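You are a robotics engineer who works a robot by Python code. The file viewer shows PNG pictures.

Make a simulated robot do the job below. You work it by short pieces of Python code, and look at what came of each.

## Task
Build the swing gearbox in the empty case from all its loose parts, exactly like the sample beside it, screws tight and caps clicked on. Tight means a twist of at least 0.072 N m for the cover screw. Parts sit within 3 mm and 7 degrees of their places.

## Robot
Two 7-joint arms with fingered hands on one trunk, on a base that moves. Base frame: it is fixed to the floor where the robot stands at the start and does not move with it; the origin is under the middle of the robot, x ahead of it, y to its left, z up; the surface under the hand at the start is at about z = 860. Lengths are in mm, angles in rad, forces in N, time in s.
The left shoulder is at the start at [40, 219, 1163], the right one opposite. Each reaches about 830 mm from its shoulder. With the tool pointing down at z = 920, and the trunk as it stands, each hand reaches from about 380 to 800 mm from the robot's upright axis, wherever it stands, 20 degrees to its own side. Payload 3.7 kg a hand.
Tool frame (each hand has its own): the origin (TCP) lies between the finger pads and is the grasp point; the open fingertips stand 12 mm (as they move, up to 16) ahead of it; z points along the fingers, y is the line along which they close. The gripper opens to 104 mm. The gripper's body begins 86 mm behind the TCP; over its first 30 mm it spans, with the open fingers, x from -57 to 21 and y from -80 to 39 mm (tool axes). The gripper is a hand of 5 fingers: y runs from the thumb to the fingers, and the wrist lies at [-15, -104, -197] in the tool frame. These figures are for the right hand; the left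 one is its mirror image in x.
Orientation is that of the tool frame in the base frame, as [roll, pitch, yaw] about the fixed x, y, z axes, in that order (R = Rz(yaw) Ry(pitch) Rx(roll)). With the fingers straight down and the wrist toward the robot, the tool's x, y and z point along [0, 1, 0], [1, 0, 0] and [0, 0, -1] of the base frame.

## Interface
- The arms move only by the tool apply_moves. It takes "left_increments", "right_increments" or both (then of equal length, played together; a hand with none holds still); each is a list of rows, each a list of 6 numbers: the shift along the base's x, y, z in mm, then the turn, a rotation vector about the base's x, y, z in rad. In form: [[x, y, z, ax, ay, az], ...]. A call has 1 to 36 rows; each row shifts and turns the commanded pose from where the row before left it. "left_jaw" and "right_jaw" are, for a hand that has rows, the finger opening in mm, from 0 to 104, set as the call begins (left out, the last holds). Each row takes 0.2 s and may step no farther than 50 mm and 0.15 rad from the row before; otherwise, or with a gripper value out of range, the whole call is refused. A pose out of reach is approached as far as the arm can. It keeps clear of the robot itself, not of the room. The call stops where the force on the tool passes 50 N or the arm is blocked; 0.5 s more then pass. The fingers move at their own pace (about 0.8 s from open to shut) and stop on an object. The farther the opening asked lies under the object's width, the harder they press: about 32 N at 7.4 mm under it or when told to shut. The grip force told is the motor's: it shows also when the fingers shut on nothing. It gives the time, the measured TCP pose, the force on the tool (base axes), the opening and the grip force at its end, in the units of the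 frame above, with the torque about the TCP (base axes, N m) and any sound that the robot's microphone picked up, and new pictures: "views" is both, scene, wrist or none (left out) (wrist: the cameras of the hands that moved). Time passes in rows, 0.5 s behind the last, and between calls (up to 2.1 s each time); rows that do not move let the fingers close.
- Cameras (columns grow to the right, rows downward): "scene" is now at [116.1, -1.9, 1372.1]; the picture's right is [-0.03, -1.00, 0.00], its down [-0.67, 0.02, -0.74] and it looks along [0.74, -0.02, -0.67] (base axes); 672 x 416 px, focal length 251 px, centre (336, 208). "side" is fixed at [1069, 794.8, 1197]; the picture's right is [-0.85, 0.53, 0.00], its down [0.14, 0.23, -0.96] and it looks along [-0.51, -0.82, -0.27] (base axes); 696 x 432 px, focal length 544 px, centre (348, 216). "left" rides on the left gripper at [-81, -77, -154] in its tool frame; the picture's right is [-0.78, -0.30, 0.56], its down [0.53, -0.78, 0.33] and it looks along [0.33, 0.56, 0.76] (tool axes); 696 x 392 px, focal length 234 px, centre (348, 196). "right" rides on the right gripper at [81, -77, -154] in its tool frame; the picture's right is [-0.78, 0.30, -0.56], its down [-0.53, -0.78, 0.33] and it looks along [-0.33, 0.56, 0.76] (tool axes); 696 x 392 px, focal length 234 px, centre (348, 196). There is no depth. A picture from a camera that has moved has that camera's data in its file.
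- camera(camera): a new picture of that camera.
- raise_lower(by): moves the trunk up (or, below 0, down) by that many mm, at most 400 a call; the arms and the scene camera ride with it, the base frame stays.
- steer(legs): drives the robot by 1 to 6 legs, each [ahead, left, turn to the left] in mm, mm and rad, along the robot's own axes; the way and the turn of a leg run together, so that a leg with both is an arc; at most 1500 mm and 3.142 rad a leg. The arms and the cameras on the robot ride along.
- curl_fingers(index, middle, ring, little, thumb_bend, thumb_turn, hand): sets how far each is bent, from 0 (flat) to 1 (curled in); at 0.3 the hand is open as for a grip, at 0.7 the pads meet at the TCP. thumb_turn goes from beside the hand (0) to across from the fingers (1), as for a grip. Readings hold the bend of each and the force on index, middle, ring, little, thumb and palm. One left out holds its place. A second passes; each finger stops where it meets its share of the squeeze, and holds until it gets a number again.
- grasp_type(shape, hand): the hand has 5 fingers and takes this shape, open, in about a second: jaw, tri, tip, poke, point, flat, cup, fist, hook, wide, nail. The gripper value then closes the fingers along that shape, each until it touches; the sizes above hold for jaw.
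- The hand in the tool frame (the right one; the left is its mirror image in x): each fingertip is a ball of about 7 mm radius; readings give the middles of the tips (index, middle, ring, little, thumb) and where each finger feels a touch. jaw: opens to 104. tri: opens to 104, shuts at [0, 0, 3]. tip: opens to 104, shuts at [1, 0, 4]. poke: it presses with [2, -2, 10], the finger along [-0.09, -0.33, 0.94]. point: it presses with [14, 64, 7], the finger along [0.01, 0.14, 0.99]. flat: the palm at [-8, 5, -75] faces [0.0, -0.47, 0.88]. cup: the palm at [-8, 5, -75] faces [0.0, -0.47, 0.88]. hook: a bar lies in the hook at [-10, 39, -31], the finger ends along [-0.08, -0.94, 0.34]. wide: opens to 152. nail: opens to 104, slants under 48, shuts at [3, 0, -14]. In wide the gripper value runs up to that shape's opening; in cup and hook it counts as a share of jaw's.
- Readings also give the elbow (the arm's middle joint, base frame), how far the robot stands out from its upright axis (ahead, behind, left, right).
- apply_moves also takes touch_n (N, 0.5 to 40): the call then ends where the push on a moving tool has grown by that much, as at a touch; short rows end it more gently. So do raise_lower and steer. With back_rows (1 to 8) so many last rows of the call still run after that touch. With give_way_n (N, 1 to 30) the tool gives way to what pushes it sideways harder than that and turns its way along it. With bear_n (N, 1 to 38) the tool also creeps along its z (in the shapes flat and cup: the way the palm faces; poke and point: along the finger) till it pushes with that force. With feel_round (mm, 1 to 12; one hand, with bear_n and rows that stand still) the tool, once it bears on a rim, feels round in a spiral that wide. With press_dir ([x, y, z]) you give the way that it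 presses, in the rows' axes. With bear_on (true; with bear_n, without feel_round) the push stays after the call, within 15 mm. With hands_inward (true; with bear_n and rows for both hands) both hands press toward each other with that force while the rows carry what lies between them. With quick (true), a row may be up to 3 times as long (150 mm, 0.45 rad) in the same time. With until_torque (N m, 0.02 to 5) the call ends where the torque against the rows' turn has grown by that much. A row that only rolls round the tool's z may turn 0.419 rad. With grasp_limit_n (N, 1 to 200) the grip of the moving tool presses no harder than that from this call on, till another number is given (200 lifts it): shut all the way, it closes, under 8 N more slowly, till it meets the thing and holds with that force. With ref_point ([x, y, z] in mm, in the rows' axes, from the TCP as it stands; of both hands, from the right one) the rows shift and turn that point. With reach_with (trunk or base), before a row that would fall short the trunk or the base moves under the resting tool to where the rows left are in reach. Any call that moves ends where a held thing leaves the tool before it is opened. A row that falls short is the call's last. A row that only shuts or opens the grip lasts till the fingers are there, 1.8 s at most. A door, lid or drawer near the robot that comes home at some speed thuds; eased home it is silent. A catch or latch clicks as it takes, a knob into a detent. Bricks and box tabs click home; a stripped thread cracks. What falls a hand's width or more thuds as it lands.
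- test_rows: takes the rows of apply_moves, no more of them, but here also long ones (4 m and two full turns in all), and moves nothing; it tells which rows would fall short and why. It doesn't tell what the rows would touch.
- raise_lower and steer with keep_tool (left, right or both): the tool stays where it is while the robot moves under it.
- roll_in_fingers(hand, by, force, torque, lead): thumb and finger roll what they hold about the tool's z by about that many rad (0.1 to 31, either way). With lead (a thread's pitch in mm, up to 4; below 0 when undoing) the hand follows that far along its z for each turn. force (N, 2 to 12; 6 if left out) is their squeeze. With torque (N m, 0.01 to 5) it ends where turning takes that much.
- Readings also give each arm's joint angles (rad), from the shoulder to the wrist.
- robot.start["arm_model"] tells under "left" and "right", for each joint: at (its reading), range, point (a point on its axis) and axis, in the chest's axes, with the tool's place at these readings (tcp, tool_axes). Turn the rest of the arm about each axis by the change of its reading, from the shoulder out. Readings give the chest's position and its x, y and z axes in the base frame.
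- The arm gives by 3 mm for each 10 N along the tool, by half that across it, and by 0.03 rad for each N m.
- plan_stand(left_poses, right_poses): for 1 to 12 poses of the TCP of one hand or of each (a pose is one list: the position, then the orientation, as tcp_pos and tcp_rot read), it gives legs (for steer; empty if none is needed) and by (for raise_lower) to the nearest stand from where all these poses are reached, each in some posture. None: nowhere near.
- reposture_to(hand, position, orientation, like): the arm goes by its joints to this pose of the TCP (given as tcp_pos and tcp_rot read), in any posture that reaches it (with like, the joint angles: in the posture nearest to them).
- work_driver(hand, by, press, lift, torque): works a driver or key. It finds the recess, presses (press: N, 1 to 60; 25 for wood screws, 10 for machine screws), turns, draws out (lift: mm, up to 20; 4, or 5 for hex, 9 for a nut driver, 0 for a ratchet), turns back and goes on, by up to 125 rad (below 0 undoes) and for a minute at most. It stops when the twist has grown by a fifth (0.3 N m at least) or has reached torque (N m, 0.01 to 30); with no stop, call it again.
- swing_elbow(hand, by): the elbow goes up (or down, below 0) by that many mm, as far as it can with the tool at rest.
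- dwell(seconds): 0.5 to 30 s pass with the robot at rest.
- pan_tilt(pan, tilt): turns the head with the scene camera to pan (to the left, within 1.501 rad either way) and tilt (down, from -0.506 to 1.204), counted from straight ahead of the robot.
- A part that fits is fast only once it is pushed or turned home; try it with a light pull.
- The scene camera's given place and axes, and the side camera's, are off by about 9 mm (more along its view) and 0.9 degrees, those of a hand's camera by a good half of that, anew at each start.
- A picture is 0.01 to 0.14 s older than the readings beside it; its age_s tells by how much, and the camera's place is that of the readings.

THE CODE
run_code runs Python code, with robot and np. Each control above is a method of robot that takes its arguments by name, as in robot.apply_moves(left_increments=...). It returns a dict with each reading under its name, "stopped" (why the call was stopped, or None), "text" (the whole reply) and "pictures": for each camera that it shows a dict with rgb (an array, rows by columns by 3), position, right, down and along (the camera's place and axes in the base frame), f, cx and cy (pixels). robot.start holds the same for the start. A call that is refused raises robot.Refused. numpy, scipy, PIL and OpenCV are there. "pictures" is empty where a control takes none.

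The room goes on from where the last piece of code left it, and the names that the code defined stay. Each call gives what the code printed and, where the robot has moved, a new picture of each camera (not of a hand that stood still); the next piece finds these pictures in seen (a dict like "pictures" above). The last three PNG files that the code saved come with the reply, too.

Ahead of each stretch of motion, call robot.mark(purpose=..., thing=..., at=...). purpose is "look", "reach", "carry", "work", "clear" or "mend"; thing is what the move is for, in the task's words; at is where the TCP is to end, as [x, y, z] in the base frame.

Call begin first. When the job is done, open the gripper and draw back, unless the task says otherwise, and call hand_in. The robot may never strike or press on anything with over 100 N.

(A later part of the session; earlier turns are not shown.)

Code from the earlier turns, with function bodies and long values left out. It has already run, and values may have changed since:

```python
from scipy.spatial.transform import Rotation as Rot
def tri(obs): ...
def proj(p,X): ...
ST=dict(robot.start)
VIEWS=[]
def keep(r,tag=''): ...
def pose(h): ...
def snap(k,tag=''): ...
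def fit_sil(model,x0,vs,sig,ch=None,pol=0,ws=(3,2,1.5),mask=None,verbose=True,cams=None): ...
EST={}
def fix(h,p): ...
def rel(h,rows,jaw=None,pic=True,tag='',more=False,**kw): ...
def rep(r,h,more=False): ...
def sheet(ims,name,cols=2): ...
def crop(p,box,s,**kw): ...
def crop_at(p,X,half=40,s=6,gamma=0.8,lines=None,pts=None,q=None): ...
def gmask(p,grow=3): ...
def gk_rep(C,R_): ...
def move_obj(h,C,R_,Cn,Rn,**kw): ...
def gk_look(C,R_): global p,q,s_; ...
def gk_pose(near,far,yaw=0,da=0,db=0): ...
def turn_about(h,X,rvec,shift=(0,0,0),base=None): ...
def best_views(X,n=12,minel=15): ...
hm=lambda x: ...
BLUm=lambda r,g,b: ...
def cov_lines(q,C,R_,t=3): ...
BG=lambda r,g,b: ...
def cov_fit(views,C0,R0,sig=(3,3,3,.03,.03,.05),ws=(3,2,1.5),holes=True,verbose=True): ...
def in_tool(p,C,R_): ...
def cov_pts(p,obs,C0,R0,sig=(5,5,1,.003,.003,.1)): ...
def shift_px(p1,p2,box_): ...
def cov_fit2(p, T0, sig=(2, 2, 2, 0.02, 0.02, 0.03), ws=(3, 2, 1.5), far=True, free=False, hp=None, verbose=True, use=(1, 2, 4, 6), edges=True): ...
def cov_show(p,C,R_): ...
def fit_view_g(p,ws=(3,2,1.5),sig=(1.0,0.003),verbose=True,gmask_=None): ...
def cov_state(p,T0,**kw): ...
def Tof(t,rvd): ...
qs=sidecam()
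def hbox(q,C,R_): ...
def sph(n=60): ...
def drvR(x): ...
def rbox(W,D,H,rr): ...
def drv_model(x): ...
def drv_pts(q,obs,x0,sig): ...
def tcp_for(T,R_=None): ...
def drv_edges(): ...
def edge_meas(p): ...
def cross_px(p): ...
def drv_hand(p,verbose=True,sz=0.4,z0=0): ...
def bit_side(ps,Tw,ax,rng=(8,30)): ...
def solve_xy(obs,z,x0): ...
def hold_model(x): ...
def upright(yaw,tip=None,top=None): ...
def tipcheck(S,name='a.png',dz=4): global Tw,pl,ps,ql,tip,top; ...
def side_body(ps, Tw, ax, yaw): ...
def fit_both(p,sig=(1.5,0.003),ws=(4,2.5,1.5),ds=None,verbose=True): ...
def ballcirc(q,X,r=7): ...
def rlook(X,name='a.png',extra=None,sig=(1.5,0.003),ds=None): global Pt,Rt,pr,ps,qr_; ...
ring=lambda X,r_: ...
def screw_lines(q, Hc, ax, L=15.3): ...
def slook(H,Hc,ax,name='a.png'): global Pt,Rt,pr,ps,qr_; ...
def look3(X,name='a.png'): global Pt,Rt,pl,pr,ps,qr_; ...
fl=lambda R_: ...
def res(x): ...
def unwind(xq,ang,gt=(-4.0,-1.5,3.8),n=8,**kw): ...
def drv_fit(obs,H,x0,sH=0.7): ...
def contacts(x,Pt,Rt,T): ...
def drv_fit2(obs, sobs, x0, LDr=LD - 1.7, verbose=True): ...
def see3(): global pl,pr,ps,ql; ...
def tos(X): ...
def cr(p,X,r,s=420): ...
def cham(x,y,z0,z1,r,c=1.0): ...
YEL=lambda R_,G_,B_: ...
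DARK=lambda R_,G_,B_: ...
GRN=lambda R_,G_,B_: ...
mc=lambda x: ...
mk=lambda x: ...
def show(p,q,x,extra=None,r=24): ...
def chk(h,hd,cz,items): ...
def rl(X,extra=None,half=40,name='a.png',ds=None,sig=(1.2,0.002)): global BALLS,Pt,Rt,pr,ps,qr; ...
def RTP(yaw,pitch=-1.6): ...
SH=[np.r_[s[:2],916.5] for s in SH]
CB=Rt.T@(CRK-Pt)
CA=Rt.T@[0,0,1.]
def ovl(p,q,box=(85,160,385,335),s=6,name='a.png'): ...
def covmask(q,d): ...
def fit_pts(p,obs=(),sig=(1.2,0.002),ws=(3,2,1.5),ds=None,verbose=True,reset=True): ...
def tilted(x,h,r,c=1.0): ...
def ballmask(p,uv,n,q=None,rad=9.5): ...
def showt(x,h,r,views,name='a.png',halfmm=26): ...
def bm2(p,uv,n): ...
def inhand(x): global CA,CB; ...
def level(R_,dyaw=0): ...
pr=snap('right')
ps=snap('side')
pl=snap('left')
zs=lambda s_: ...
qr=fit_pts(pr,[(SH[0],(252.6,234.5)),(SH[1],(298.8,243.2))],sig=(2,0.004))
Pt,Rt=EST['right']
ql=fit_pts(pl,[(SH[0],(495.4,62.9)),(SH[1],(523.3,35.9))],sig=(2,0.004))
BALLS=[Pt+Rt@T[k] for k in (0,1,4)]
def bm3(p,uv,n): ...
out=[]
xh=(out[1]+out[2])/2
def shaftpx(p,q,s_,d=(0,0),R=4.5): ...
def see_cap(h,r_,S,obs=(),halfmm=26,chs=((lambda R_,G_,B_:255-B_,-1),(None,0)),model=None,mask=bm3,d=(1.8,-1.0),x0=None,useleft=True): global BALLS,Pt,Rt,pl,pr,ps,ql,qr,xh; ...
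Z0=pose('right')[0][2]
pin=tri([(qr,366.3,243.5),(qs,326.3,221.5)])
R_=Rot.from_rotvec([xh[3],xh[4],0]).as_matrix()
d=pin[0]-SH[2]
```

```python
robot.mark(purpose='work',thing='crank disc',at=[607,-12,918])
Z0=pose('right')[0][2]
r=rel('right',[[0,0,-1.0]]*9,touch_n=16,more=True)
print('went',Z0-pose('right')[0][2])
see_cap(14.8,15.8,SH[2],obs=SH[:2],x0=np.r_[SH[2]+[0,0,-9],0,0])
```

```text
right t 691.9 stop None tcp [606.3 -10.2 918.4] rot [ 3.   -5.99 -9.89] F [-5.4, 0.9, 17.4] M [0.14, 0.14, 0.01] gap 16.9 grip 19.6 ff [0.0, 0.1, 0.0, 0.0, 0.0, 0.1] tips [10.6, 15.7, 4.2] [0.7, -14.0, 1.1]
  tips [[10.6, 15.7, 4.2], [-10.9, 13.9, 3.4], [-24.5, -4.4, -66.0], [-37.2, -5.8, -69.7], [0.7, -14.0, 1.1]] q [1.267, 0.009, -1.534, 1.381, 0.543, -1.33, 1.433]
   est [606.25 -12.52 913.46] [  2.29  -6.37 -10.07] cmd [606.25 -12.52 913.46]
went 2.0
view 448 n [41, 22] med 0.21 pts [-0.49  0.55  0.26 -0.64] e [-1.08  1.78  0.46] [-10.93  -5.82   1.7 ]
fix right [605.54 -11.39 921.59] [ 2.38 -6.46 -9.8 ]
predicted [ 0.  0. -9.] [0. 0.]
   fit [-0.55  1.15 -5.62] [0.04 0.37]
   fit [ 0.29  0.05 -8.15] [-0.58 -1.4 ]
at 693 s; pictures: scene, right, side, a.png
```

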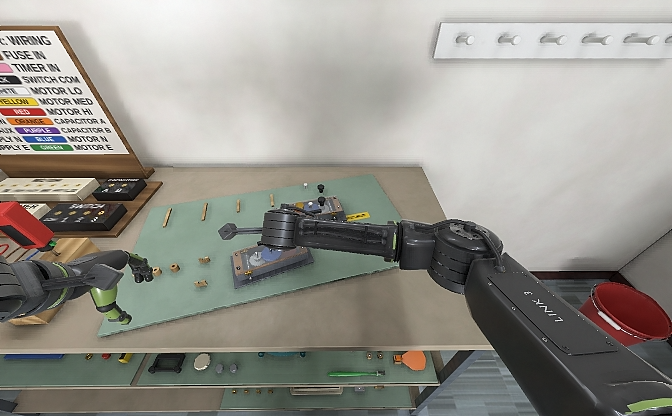

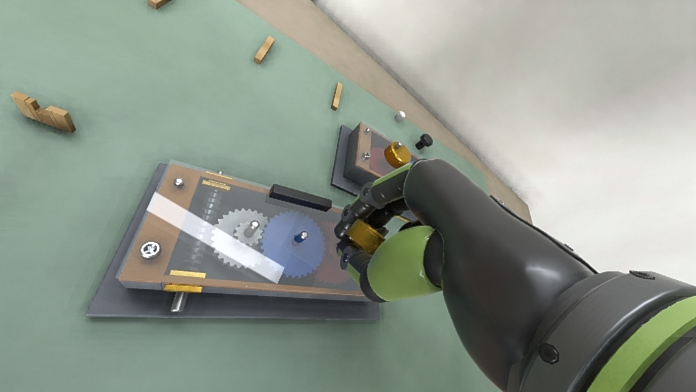

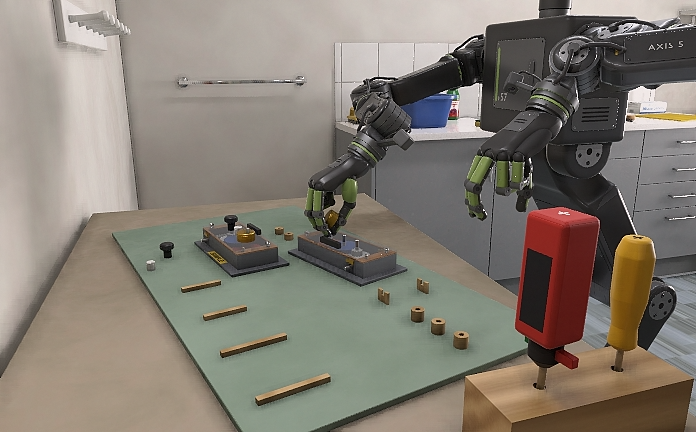

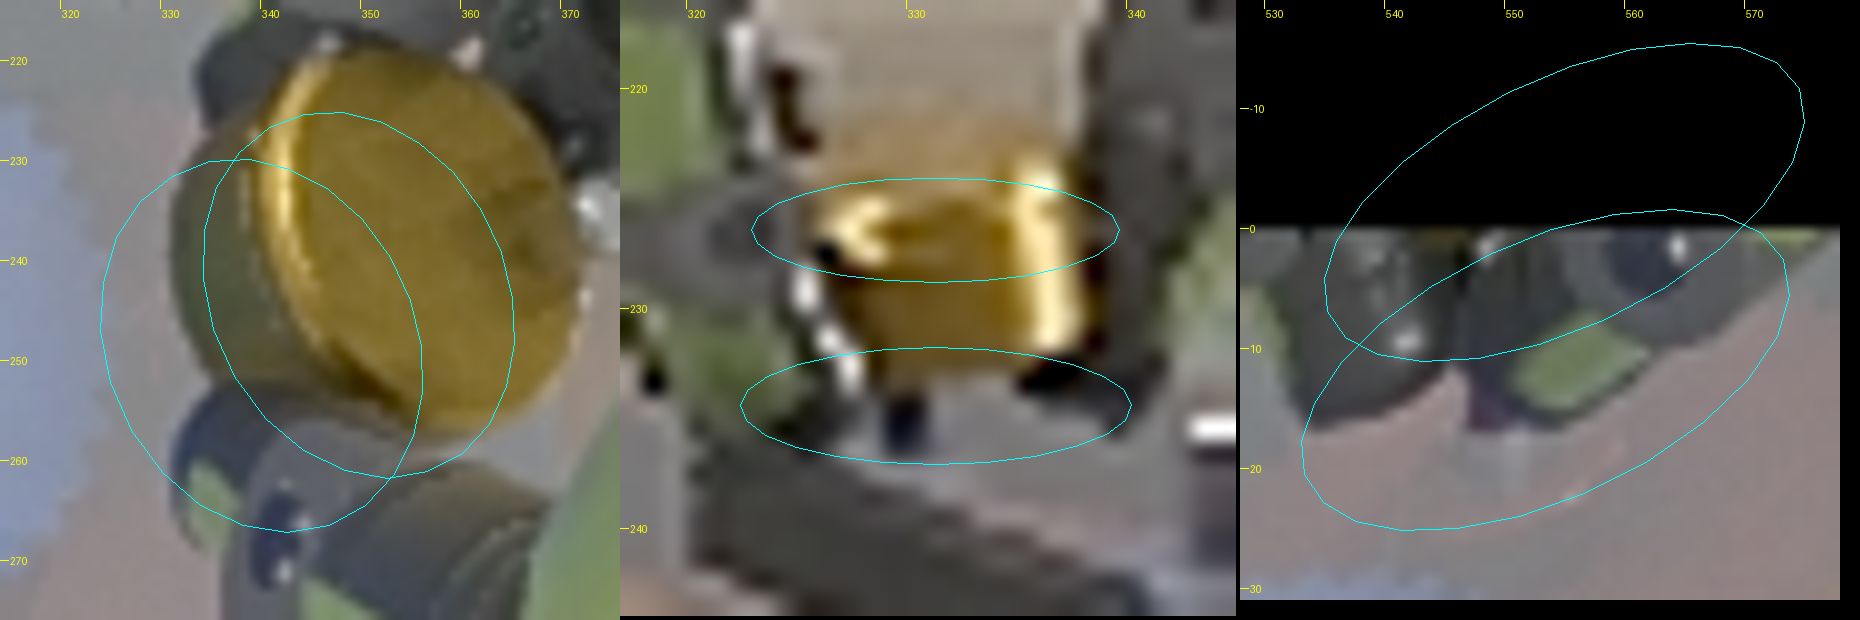

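```python
pr=snap('right'); ps=snap('side'); pl=snap('left'); psc=snap('scene')
sheet([crop(pr,(310,190,420,290),8,gamma=0.6),crop(ps,(300,190,365,250),13,gamma=0.6),crop(pl,(510,0,600,50),9,gamma=0.6),crop(seen['right'],(310,190,420,290),8,gamma=0.6)],'a.png',2)
```

```text
at 693 s; pictures: a.png
```

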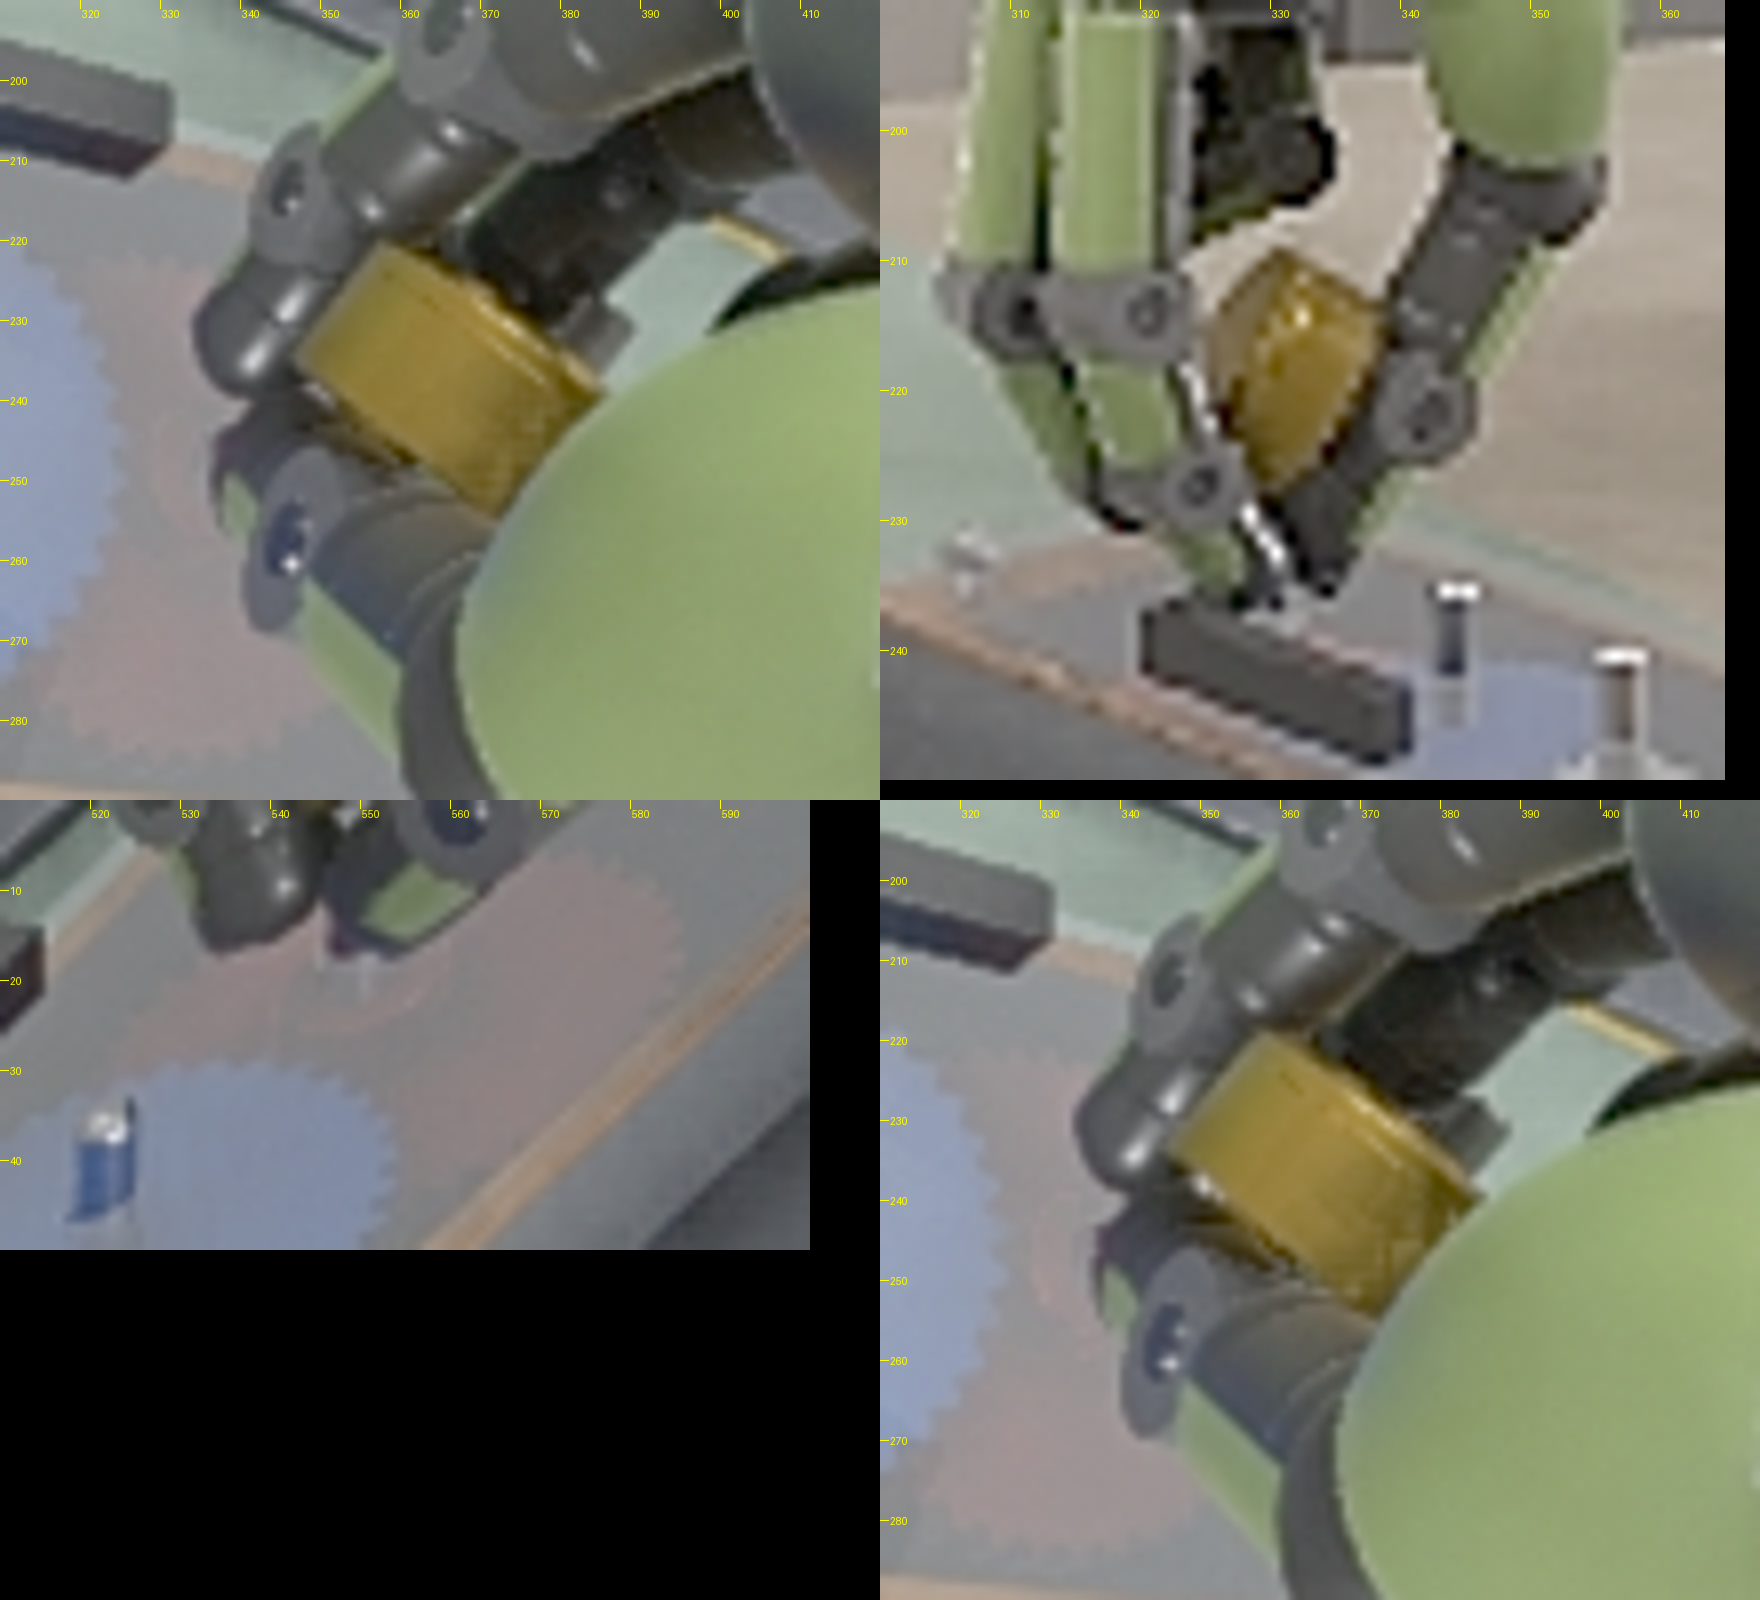

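```python
r=robot.dwell(seconds=0.5); keep(r); rep(r,'right',True); print(ST['right_bend'])
pr=snap('right'); ps=snap('side'); qr=fit_pts(pr,verbose=False); qr=fit_pts(pr,[(s_,shaftpx(pr,qr,s_,(1.8,-1))) for s_ in SH[:2]],sig=(2,0.004)); fix('right',pr); Pt,Rt=EST['right']
T=np.array(ST['right_fingertips']); BALLS=[Pt+Rt@T[k] for k in (0,1,4)]; print([(b-SH[2]).round(1) for b in BALLS])
sheet([crop(pr,(310,190,420,290),8,gamma=0.6,lines=[ballcirc(qr,b,7) for b in BALLS]+[proj(qr,ring(SH[2],3))]),crop(ps,(300,190,365,250),13,gamma=0.6,lines=[ballcirc(qs,b,7) for b in BALLS]+[proj(qs,ring(SH[2],3)),proj(qs,ring(np.r_[SH[2][:2],906.7],3))])],'a.png',2)
print([shift_px(VIEWS[426],ps,bx) for bx in ((285,245,305,265),(345,270,380,290),(390,258,412,275))])
```

```text
right t 693.2 stop None tcp [606.8 -11.4 916.7] rot [ 2.91 -6.33 -9.96] F [-3.1, 0.2, 11.5] M [0.06, -0.11, 0.05] gap 7.7 grip 19.5 ff [1.1, 0.1, 0.0, 0.1, 4.1, 0.0] tips [9.3, 7.6, 3.2] [1.6, -4.2, -1.4]
  tips [[9.3, 7.6, 3.2], [-9.4, 3.1, 1.5], [-24.5, -4.4, -66.0], [-38.6, -5.5, -70.1], [1.6, -4.2, -1.4]] q [1.264, 0.01, -1.539, 1.381, 0.532, -1.326, 1.438]
  extra {'left_mean force': [0.24, -0.65, -0.1], 'right_mean force': [-2.79, -0.59, 9.43], 'right_touch': [[4.2, 4.7, 2.0], None, None, None, [2.7, -1.3, 0.4]]}
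[0.7, 0.72, 1.0, 1.0, 0.67, 1.0]
view 455 n [41, 22] med 0.24 pts [-0.69  0.85  0.57 -0.7 ] e [-2.52  0.87  1.86] [-11.18  -8.48   0.55]
fix right [605.69 -12.63 919.24] [ 2.34 -6.85 -9.82]
[array([8.5, 7. , 0.2]), array([  0.8, -10.7,   0.4]), array([-4.8,  1.3,  3. ])]
[array([-0.11,  0.38], dtype=float32), array([-0.34,  0.22], dtype=float32), array([ 2.55, 15.46], dtype=float32)]
at 693 s; pictures: scene, right, side, a.png
```

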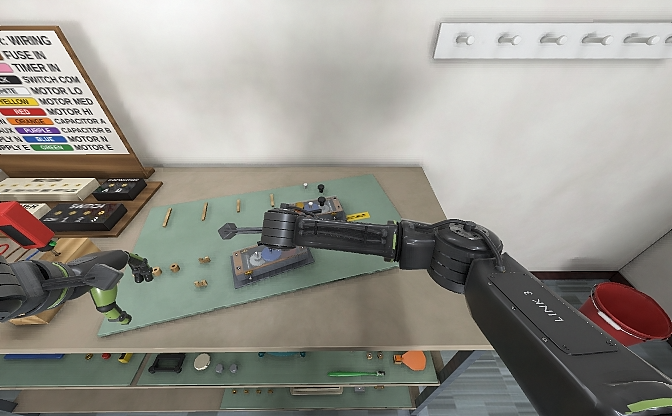

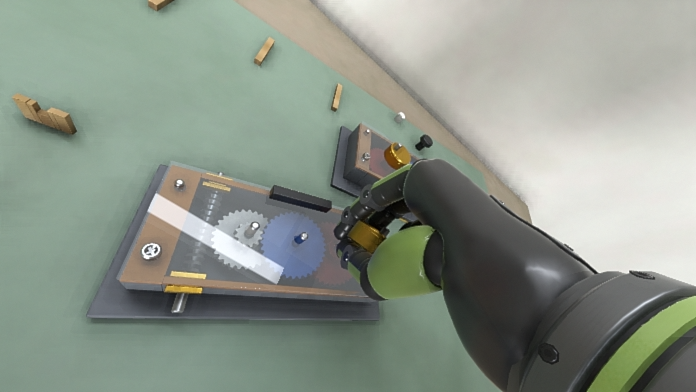

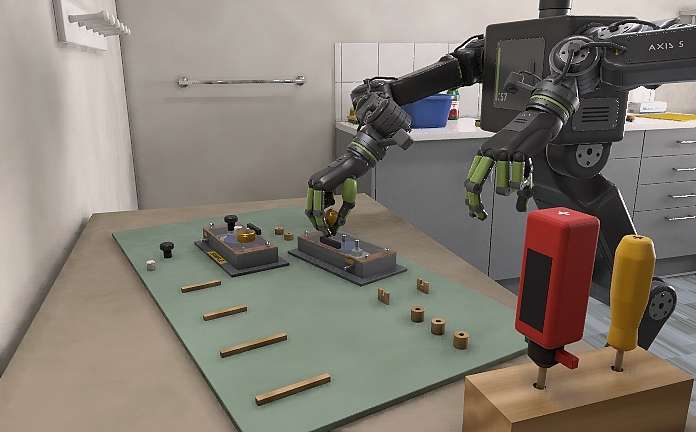

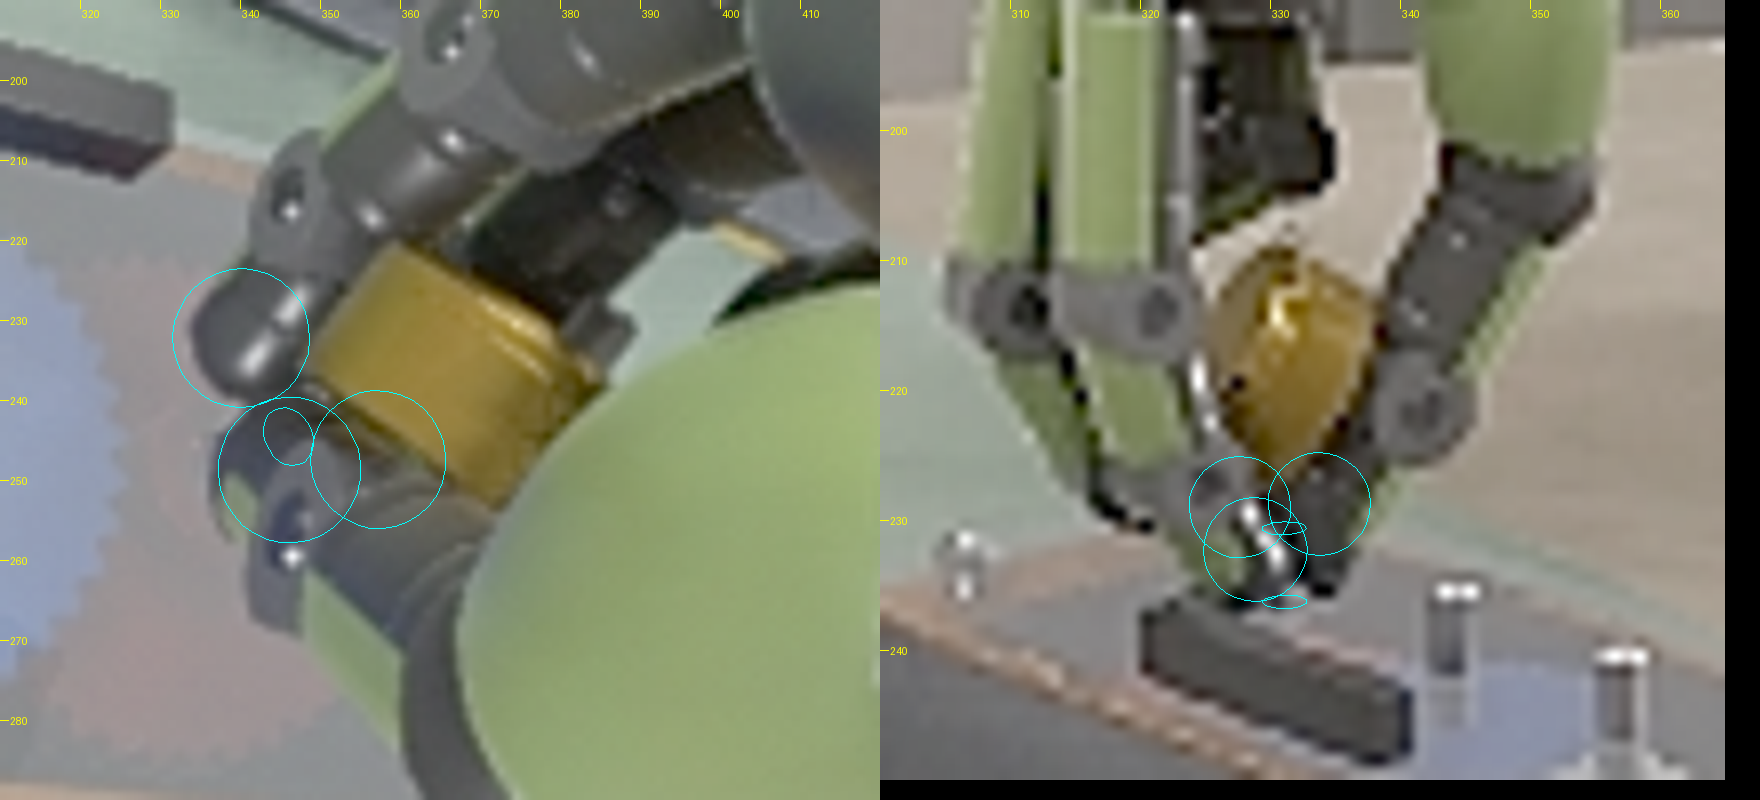

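```python
robot.mark(purpose='mend',thing='crank disc',at=[606,-12,925])
r=robot.curl_fingers(hand='right',index=0.685,middle=0.69,thumb_bend=0.665); keep(r); rep(r,'right',True); print(ST['right_bend'])
r=rel('right',[[0,0,1.5],[0,0,2],[0,0,2],[0,0,1.5],[0,0,0]],more=True); print(ST['right_bend'])
def cradle(name='a.png'):
    global pr,ps,pl
    pr=snap('right'); ps=snap('side'); P_=pose('right')[0]
    sheet([crop(pr,(310,190,420,290),8,gamma=0.6),crop_at(ps,P_+[0,0,8],32,12,q=qs,gamma=0.6)],name,2)
cradle()
```

```text
right t 694.6 stop None tcp [604.8 -10.6 920.4] rot [ 3.12 -5.94 -9.9 ] F [-1.6, 1.4, 13.4] M [-0.03, 0.27, 0.02] gap 12.5 grip 0.8 ff [0.1, 0.1, 0.0, 0.0, 0.9, 0.0] tips [8.0, 11.2, 4.0] [-0.7, -14.7, 4.4]
  tips [[8.0, 11.2, 4.0], [-11.0, 9.9, 4.8], [-24.5, -4.4, -66.0], [-38.6, -5.5, -70.1], [-0.7, -14.7, 4.4]] q [1.271, 0.009, -1.531, 1.381, 0.55, -1.332, 1.429]
  extra {'left_mean force': [0.03, 0.21, -0.11], 'right_mean force': [-1.16, 0.01, 13.45], 'right_touch': [None, None, None, None, [3.4, -17.9, 13.0]]}
[0.67, 0.67, 1.0, 1.0, 0.68, 1.0]
right t 696.0 stop None tcp [607.3 -11.5 920.3] rot [ 2.9  -5.75 -9.94] F [-2.0, -0.1, 7.3] M [0.06, 0.08, 0.02] gap 9.4 grip 0.3 ff [0.2, 0.0, 0.0, 0.0, 0.0, 0.0] tips [7.0, 10.2, 4.4] [0.1, -13.0, 2.8]
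  tips [[7.0, 10.2, 4.4], [-11.6, 9.0, 4.2], [-24.5, -4.4, -66.0], [-38.6, -5.5, -70.1], [0.1, -13.0, 2.8]] q [1.271, 0.009, -1.529, 1.379, 0.55, -1.335, 1.428]
   est [605.69 -12.63 926.24] [ 2.34 -6.85 -9.82] cmd [605.69 -12.63 926.24]
[0.67, 0.68, 1.0, 1.0, 0.65, 1.0]
at 696 s; pictures: scene, right, side, a.png
```

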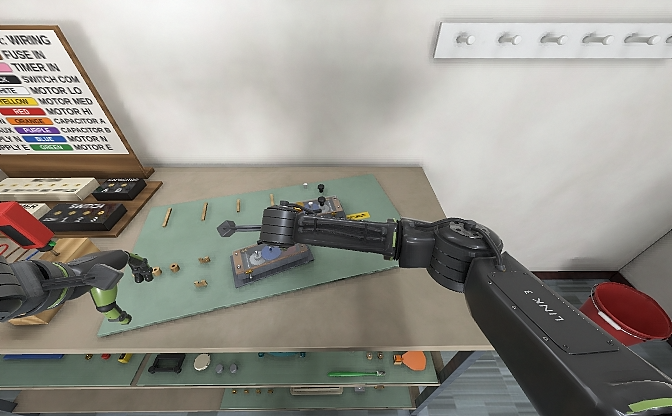

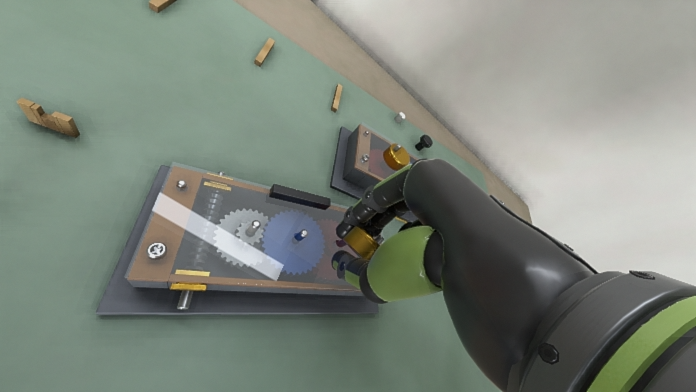

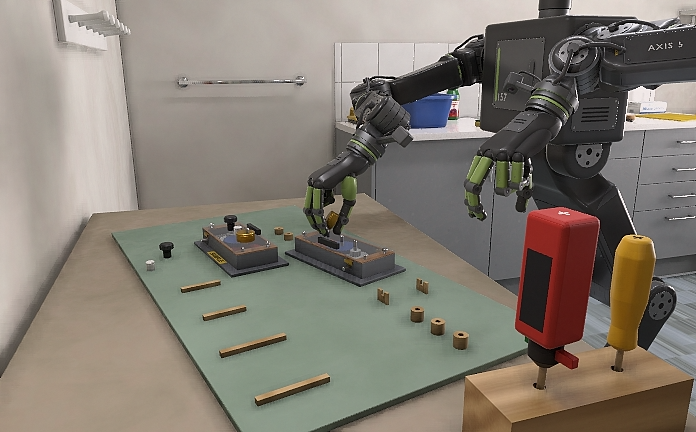

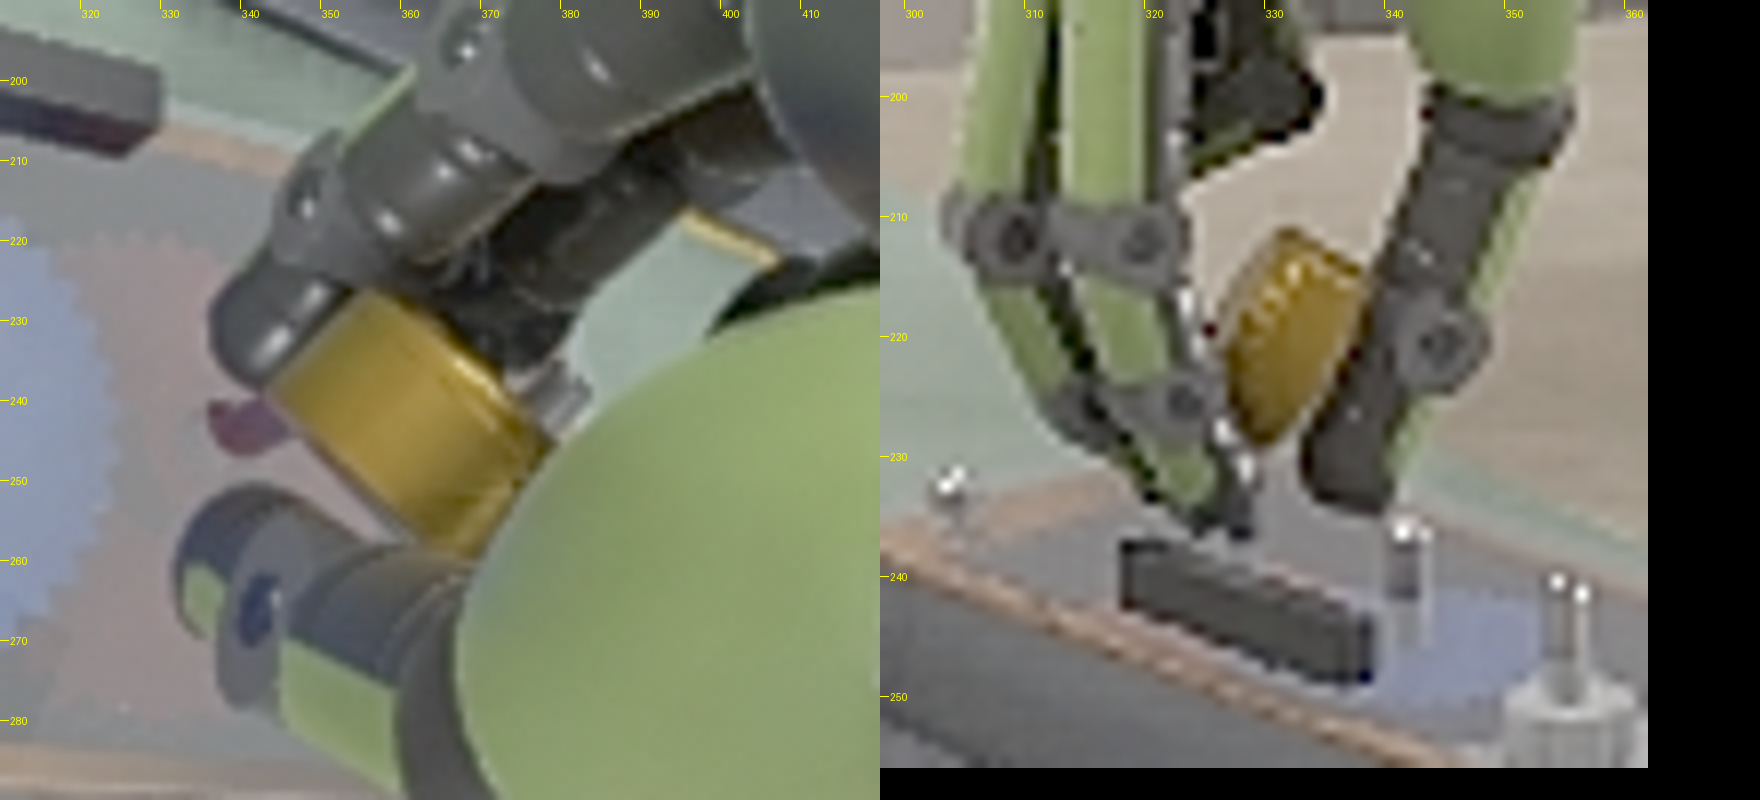

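```python
r=robot.dwell(seconds=0.5); keep(r); rep(r,'right',True); print(ST['right_bend'])
cradle(); pl=snap('left')
sheet([crop(ps,(275,200,420,295),6,gamma=0.7),crop(VIEWS[426],(275,200,420,295),6,gamma=0.7),crop(pl,(420,0,680,165),3,gamma=0.7),crop(pr,(85,150,400,335),3,gamma=0.7)],'b.png',2)
```

```text
right t 696.5 stop None tcp [607.3 -11.5 920.2] rot [ 2.72 -5.91 -9.93] F [-0.8, 0.5, 4.7] M [0.02, 0.08, -0.01] gap 9.3 grip 0.2 ff [0.1, 0.0, 0.0, 0.1, 0.0, 0.0] tips [7.0, 10.2, 4.4] [1.2, -13.3, 2.4]
  tips [[7.0, 10.2, 4.4], [-11.6, 9.0, 4.2], [-24.5, -4.4, -66.0], [-38.6, -5.5, -70.1], [1.2, -13.3, 2.4]] q [1.271, 0.007, -1.531, 1.379, 0.546, -1.335, 1.428]
  extra {'left_mean force': [0.08, 0.21, -0.01], 'right_mean force': [-0.94, 0.18, 5.48]}
[0.67, 0.68, 1.0, 1.0, 0.65, 1.0]
at 697 s; pictures: scene, side, a.png, b.png
```

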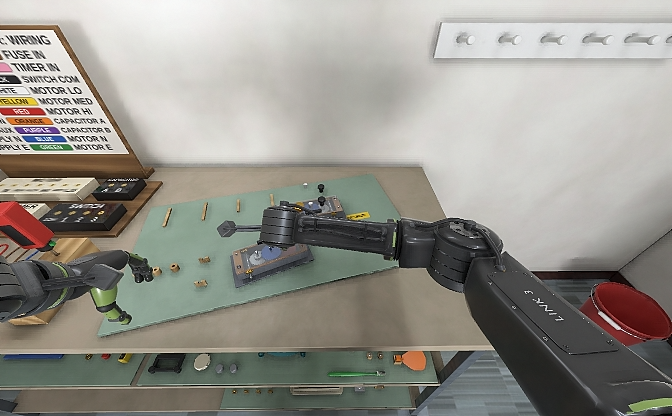

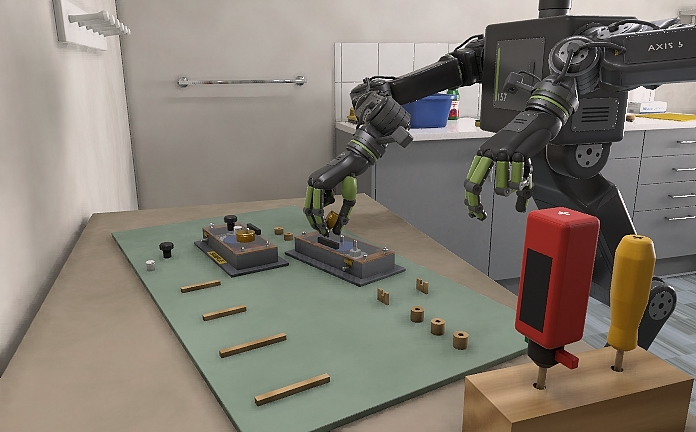

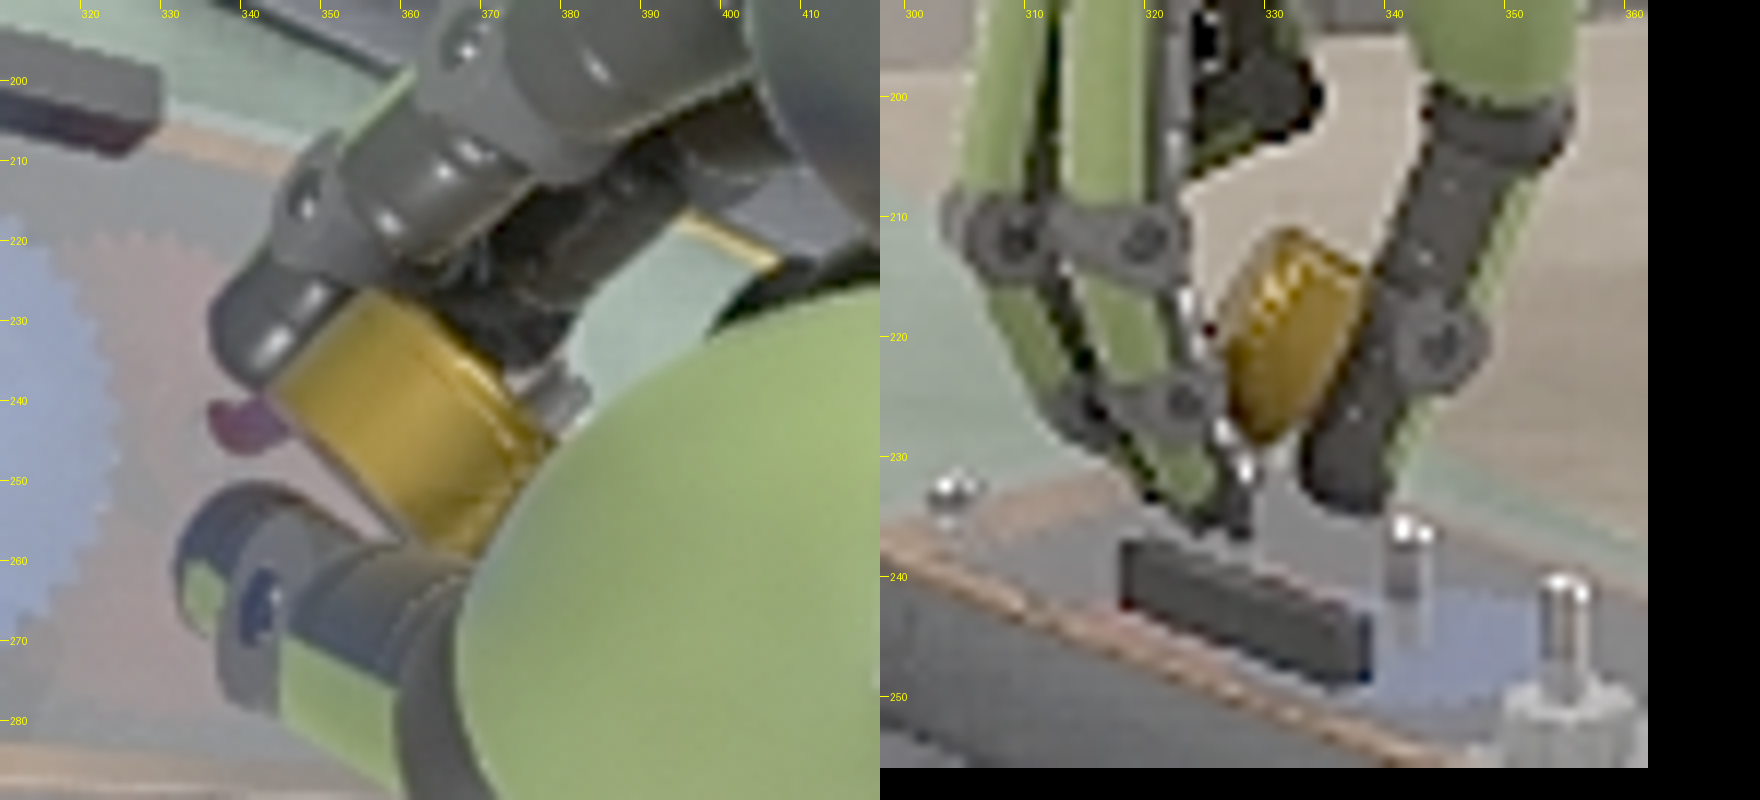

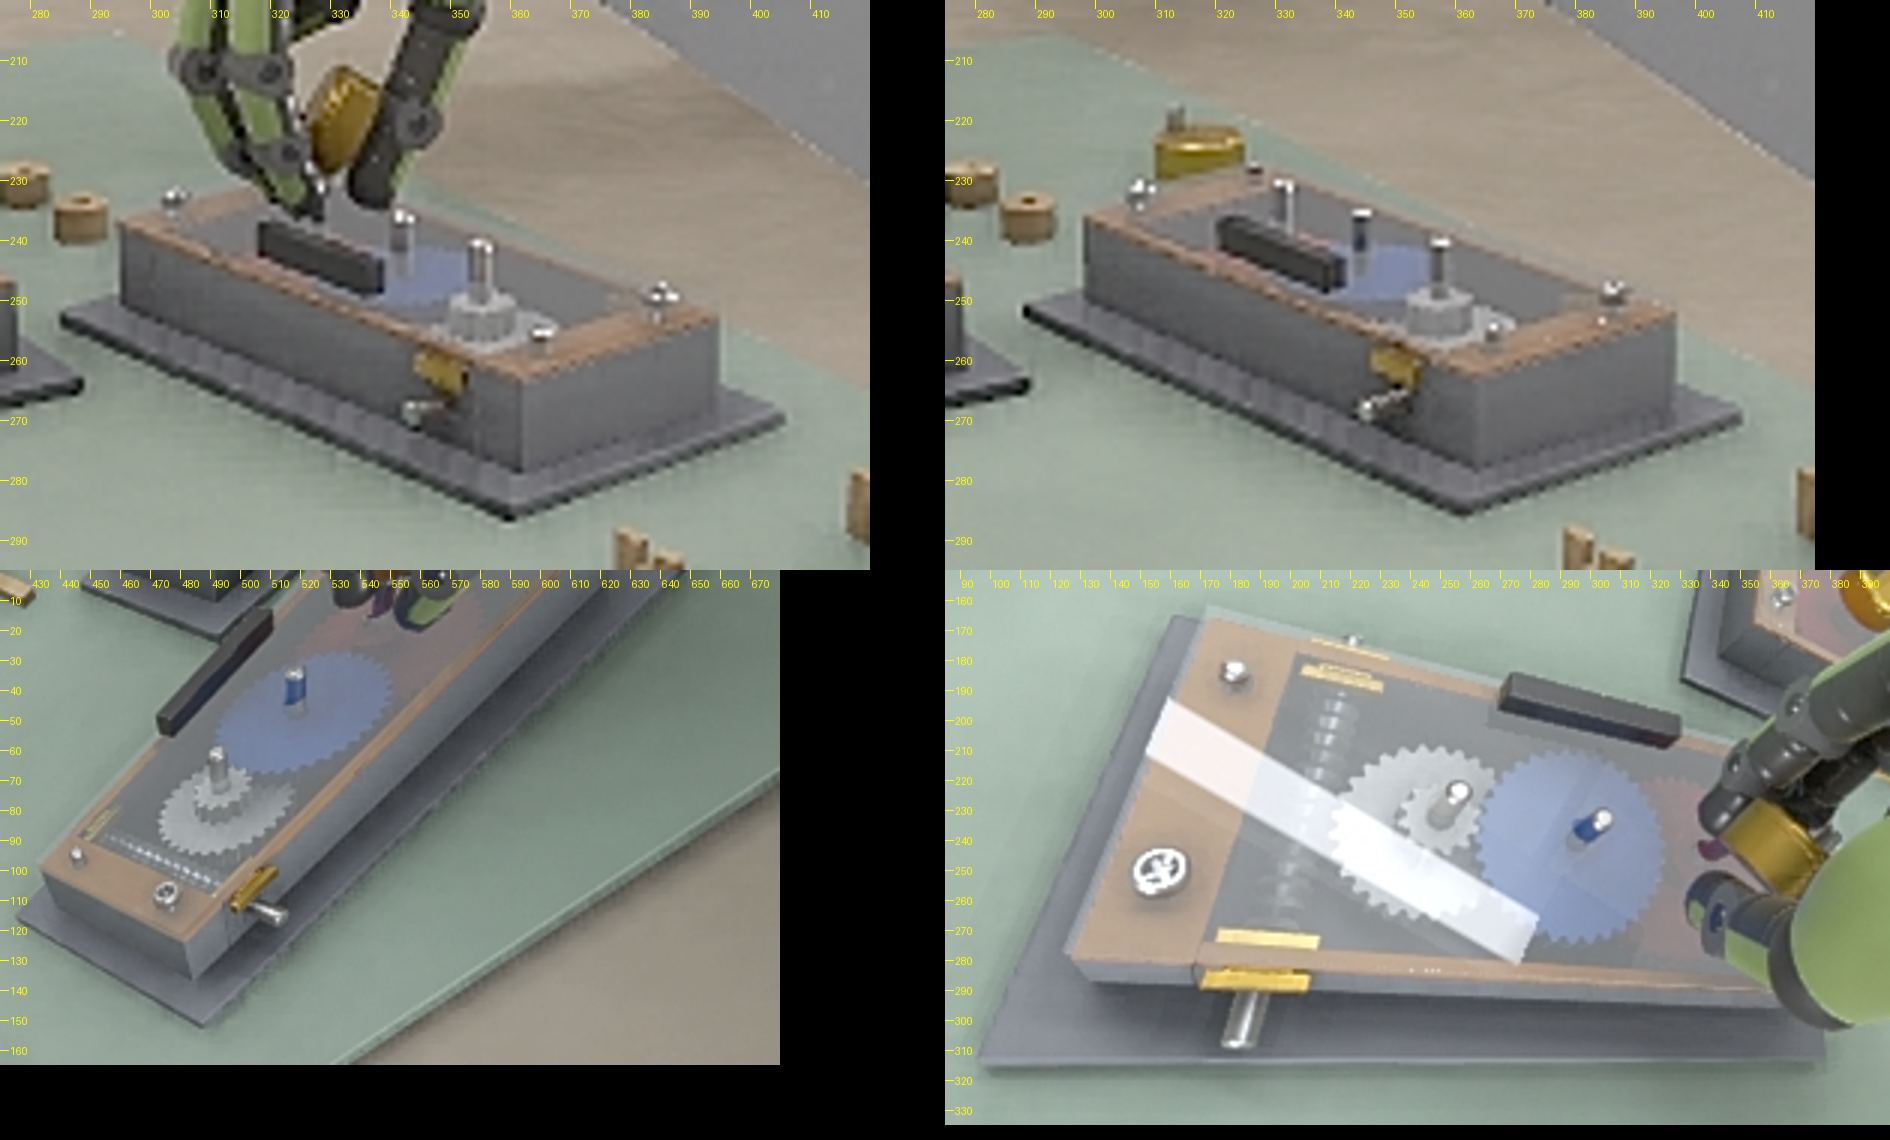

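```python
robot.mark(purpose='mend',thing='crank disc',at=[607,-12,942])
r=rel('right',[[0,0,1.5],[0,0,2.5],[0,0,3.5],[0,0,4.5],[0,0,5],[0,0,4],[0,0,2.5],[0,0,1],[0,0,0]],more=True); print(ST['right_bend'])
cradle()
```

```text
right t 699.4 stop None tcp [606.7 -11.3 943.2] rot [  2.71  -5.85 -10.1 ] F [-0.8, -0.6, -1.3] M [0.0, -0.01, 0.03] gap 9.7 grip 1.4 ff [0.1, 1.7, 0.0, 0.1, 1.0, 0.1] tips [6.0, 8.5, 3.7] [0.2, -14.5, 4.9]
  tips [[6.0, 8.5, 3.7], [-9.7, 4.5, 4.1], [-24.5, -4.4, -66.0], [-38.6, -5.5, -70.1], [0.2, -14.5, 4.9]] q [1.3, 0.014, -1.499, 1.414, 0.571, -1.381, 1.414]
  extra {'right_touch': [None, [-9.0, 3.7, -1.7], None, None, [-2.4, -14.0, -22.0]]}
   est [606.77 -11.56 942.65] [  2.75  -5.91 -10.06] cmd [605.69 -12.63 950.74]
[0.69, 0.71, 1.0, 1.0, 0.69, 1.0]
at 699 s; pictures: scene, right, side, a.png
```

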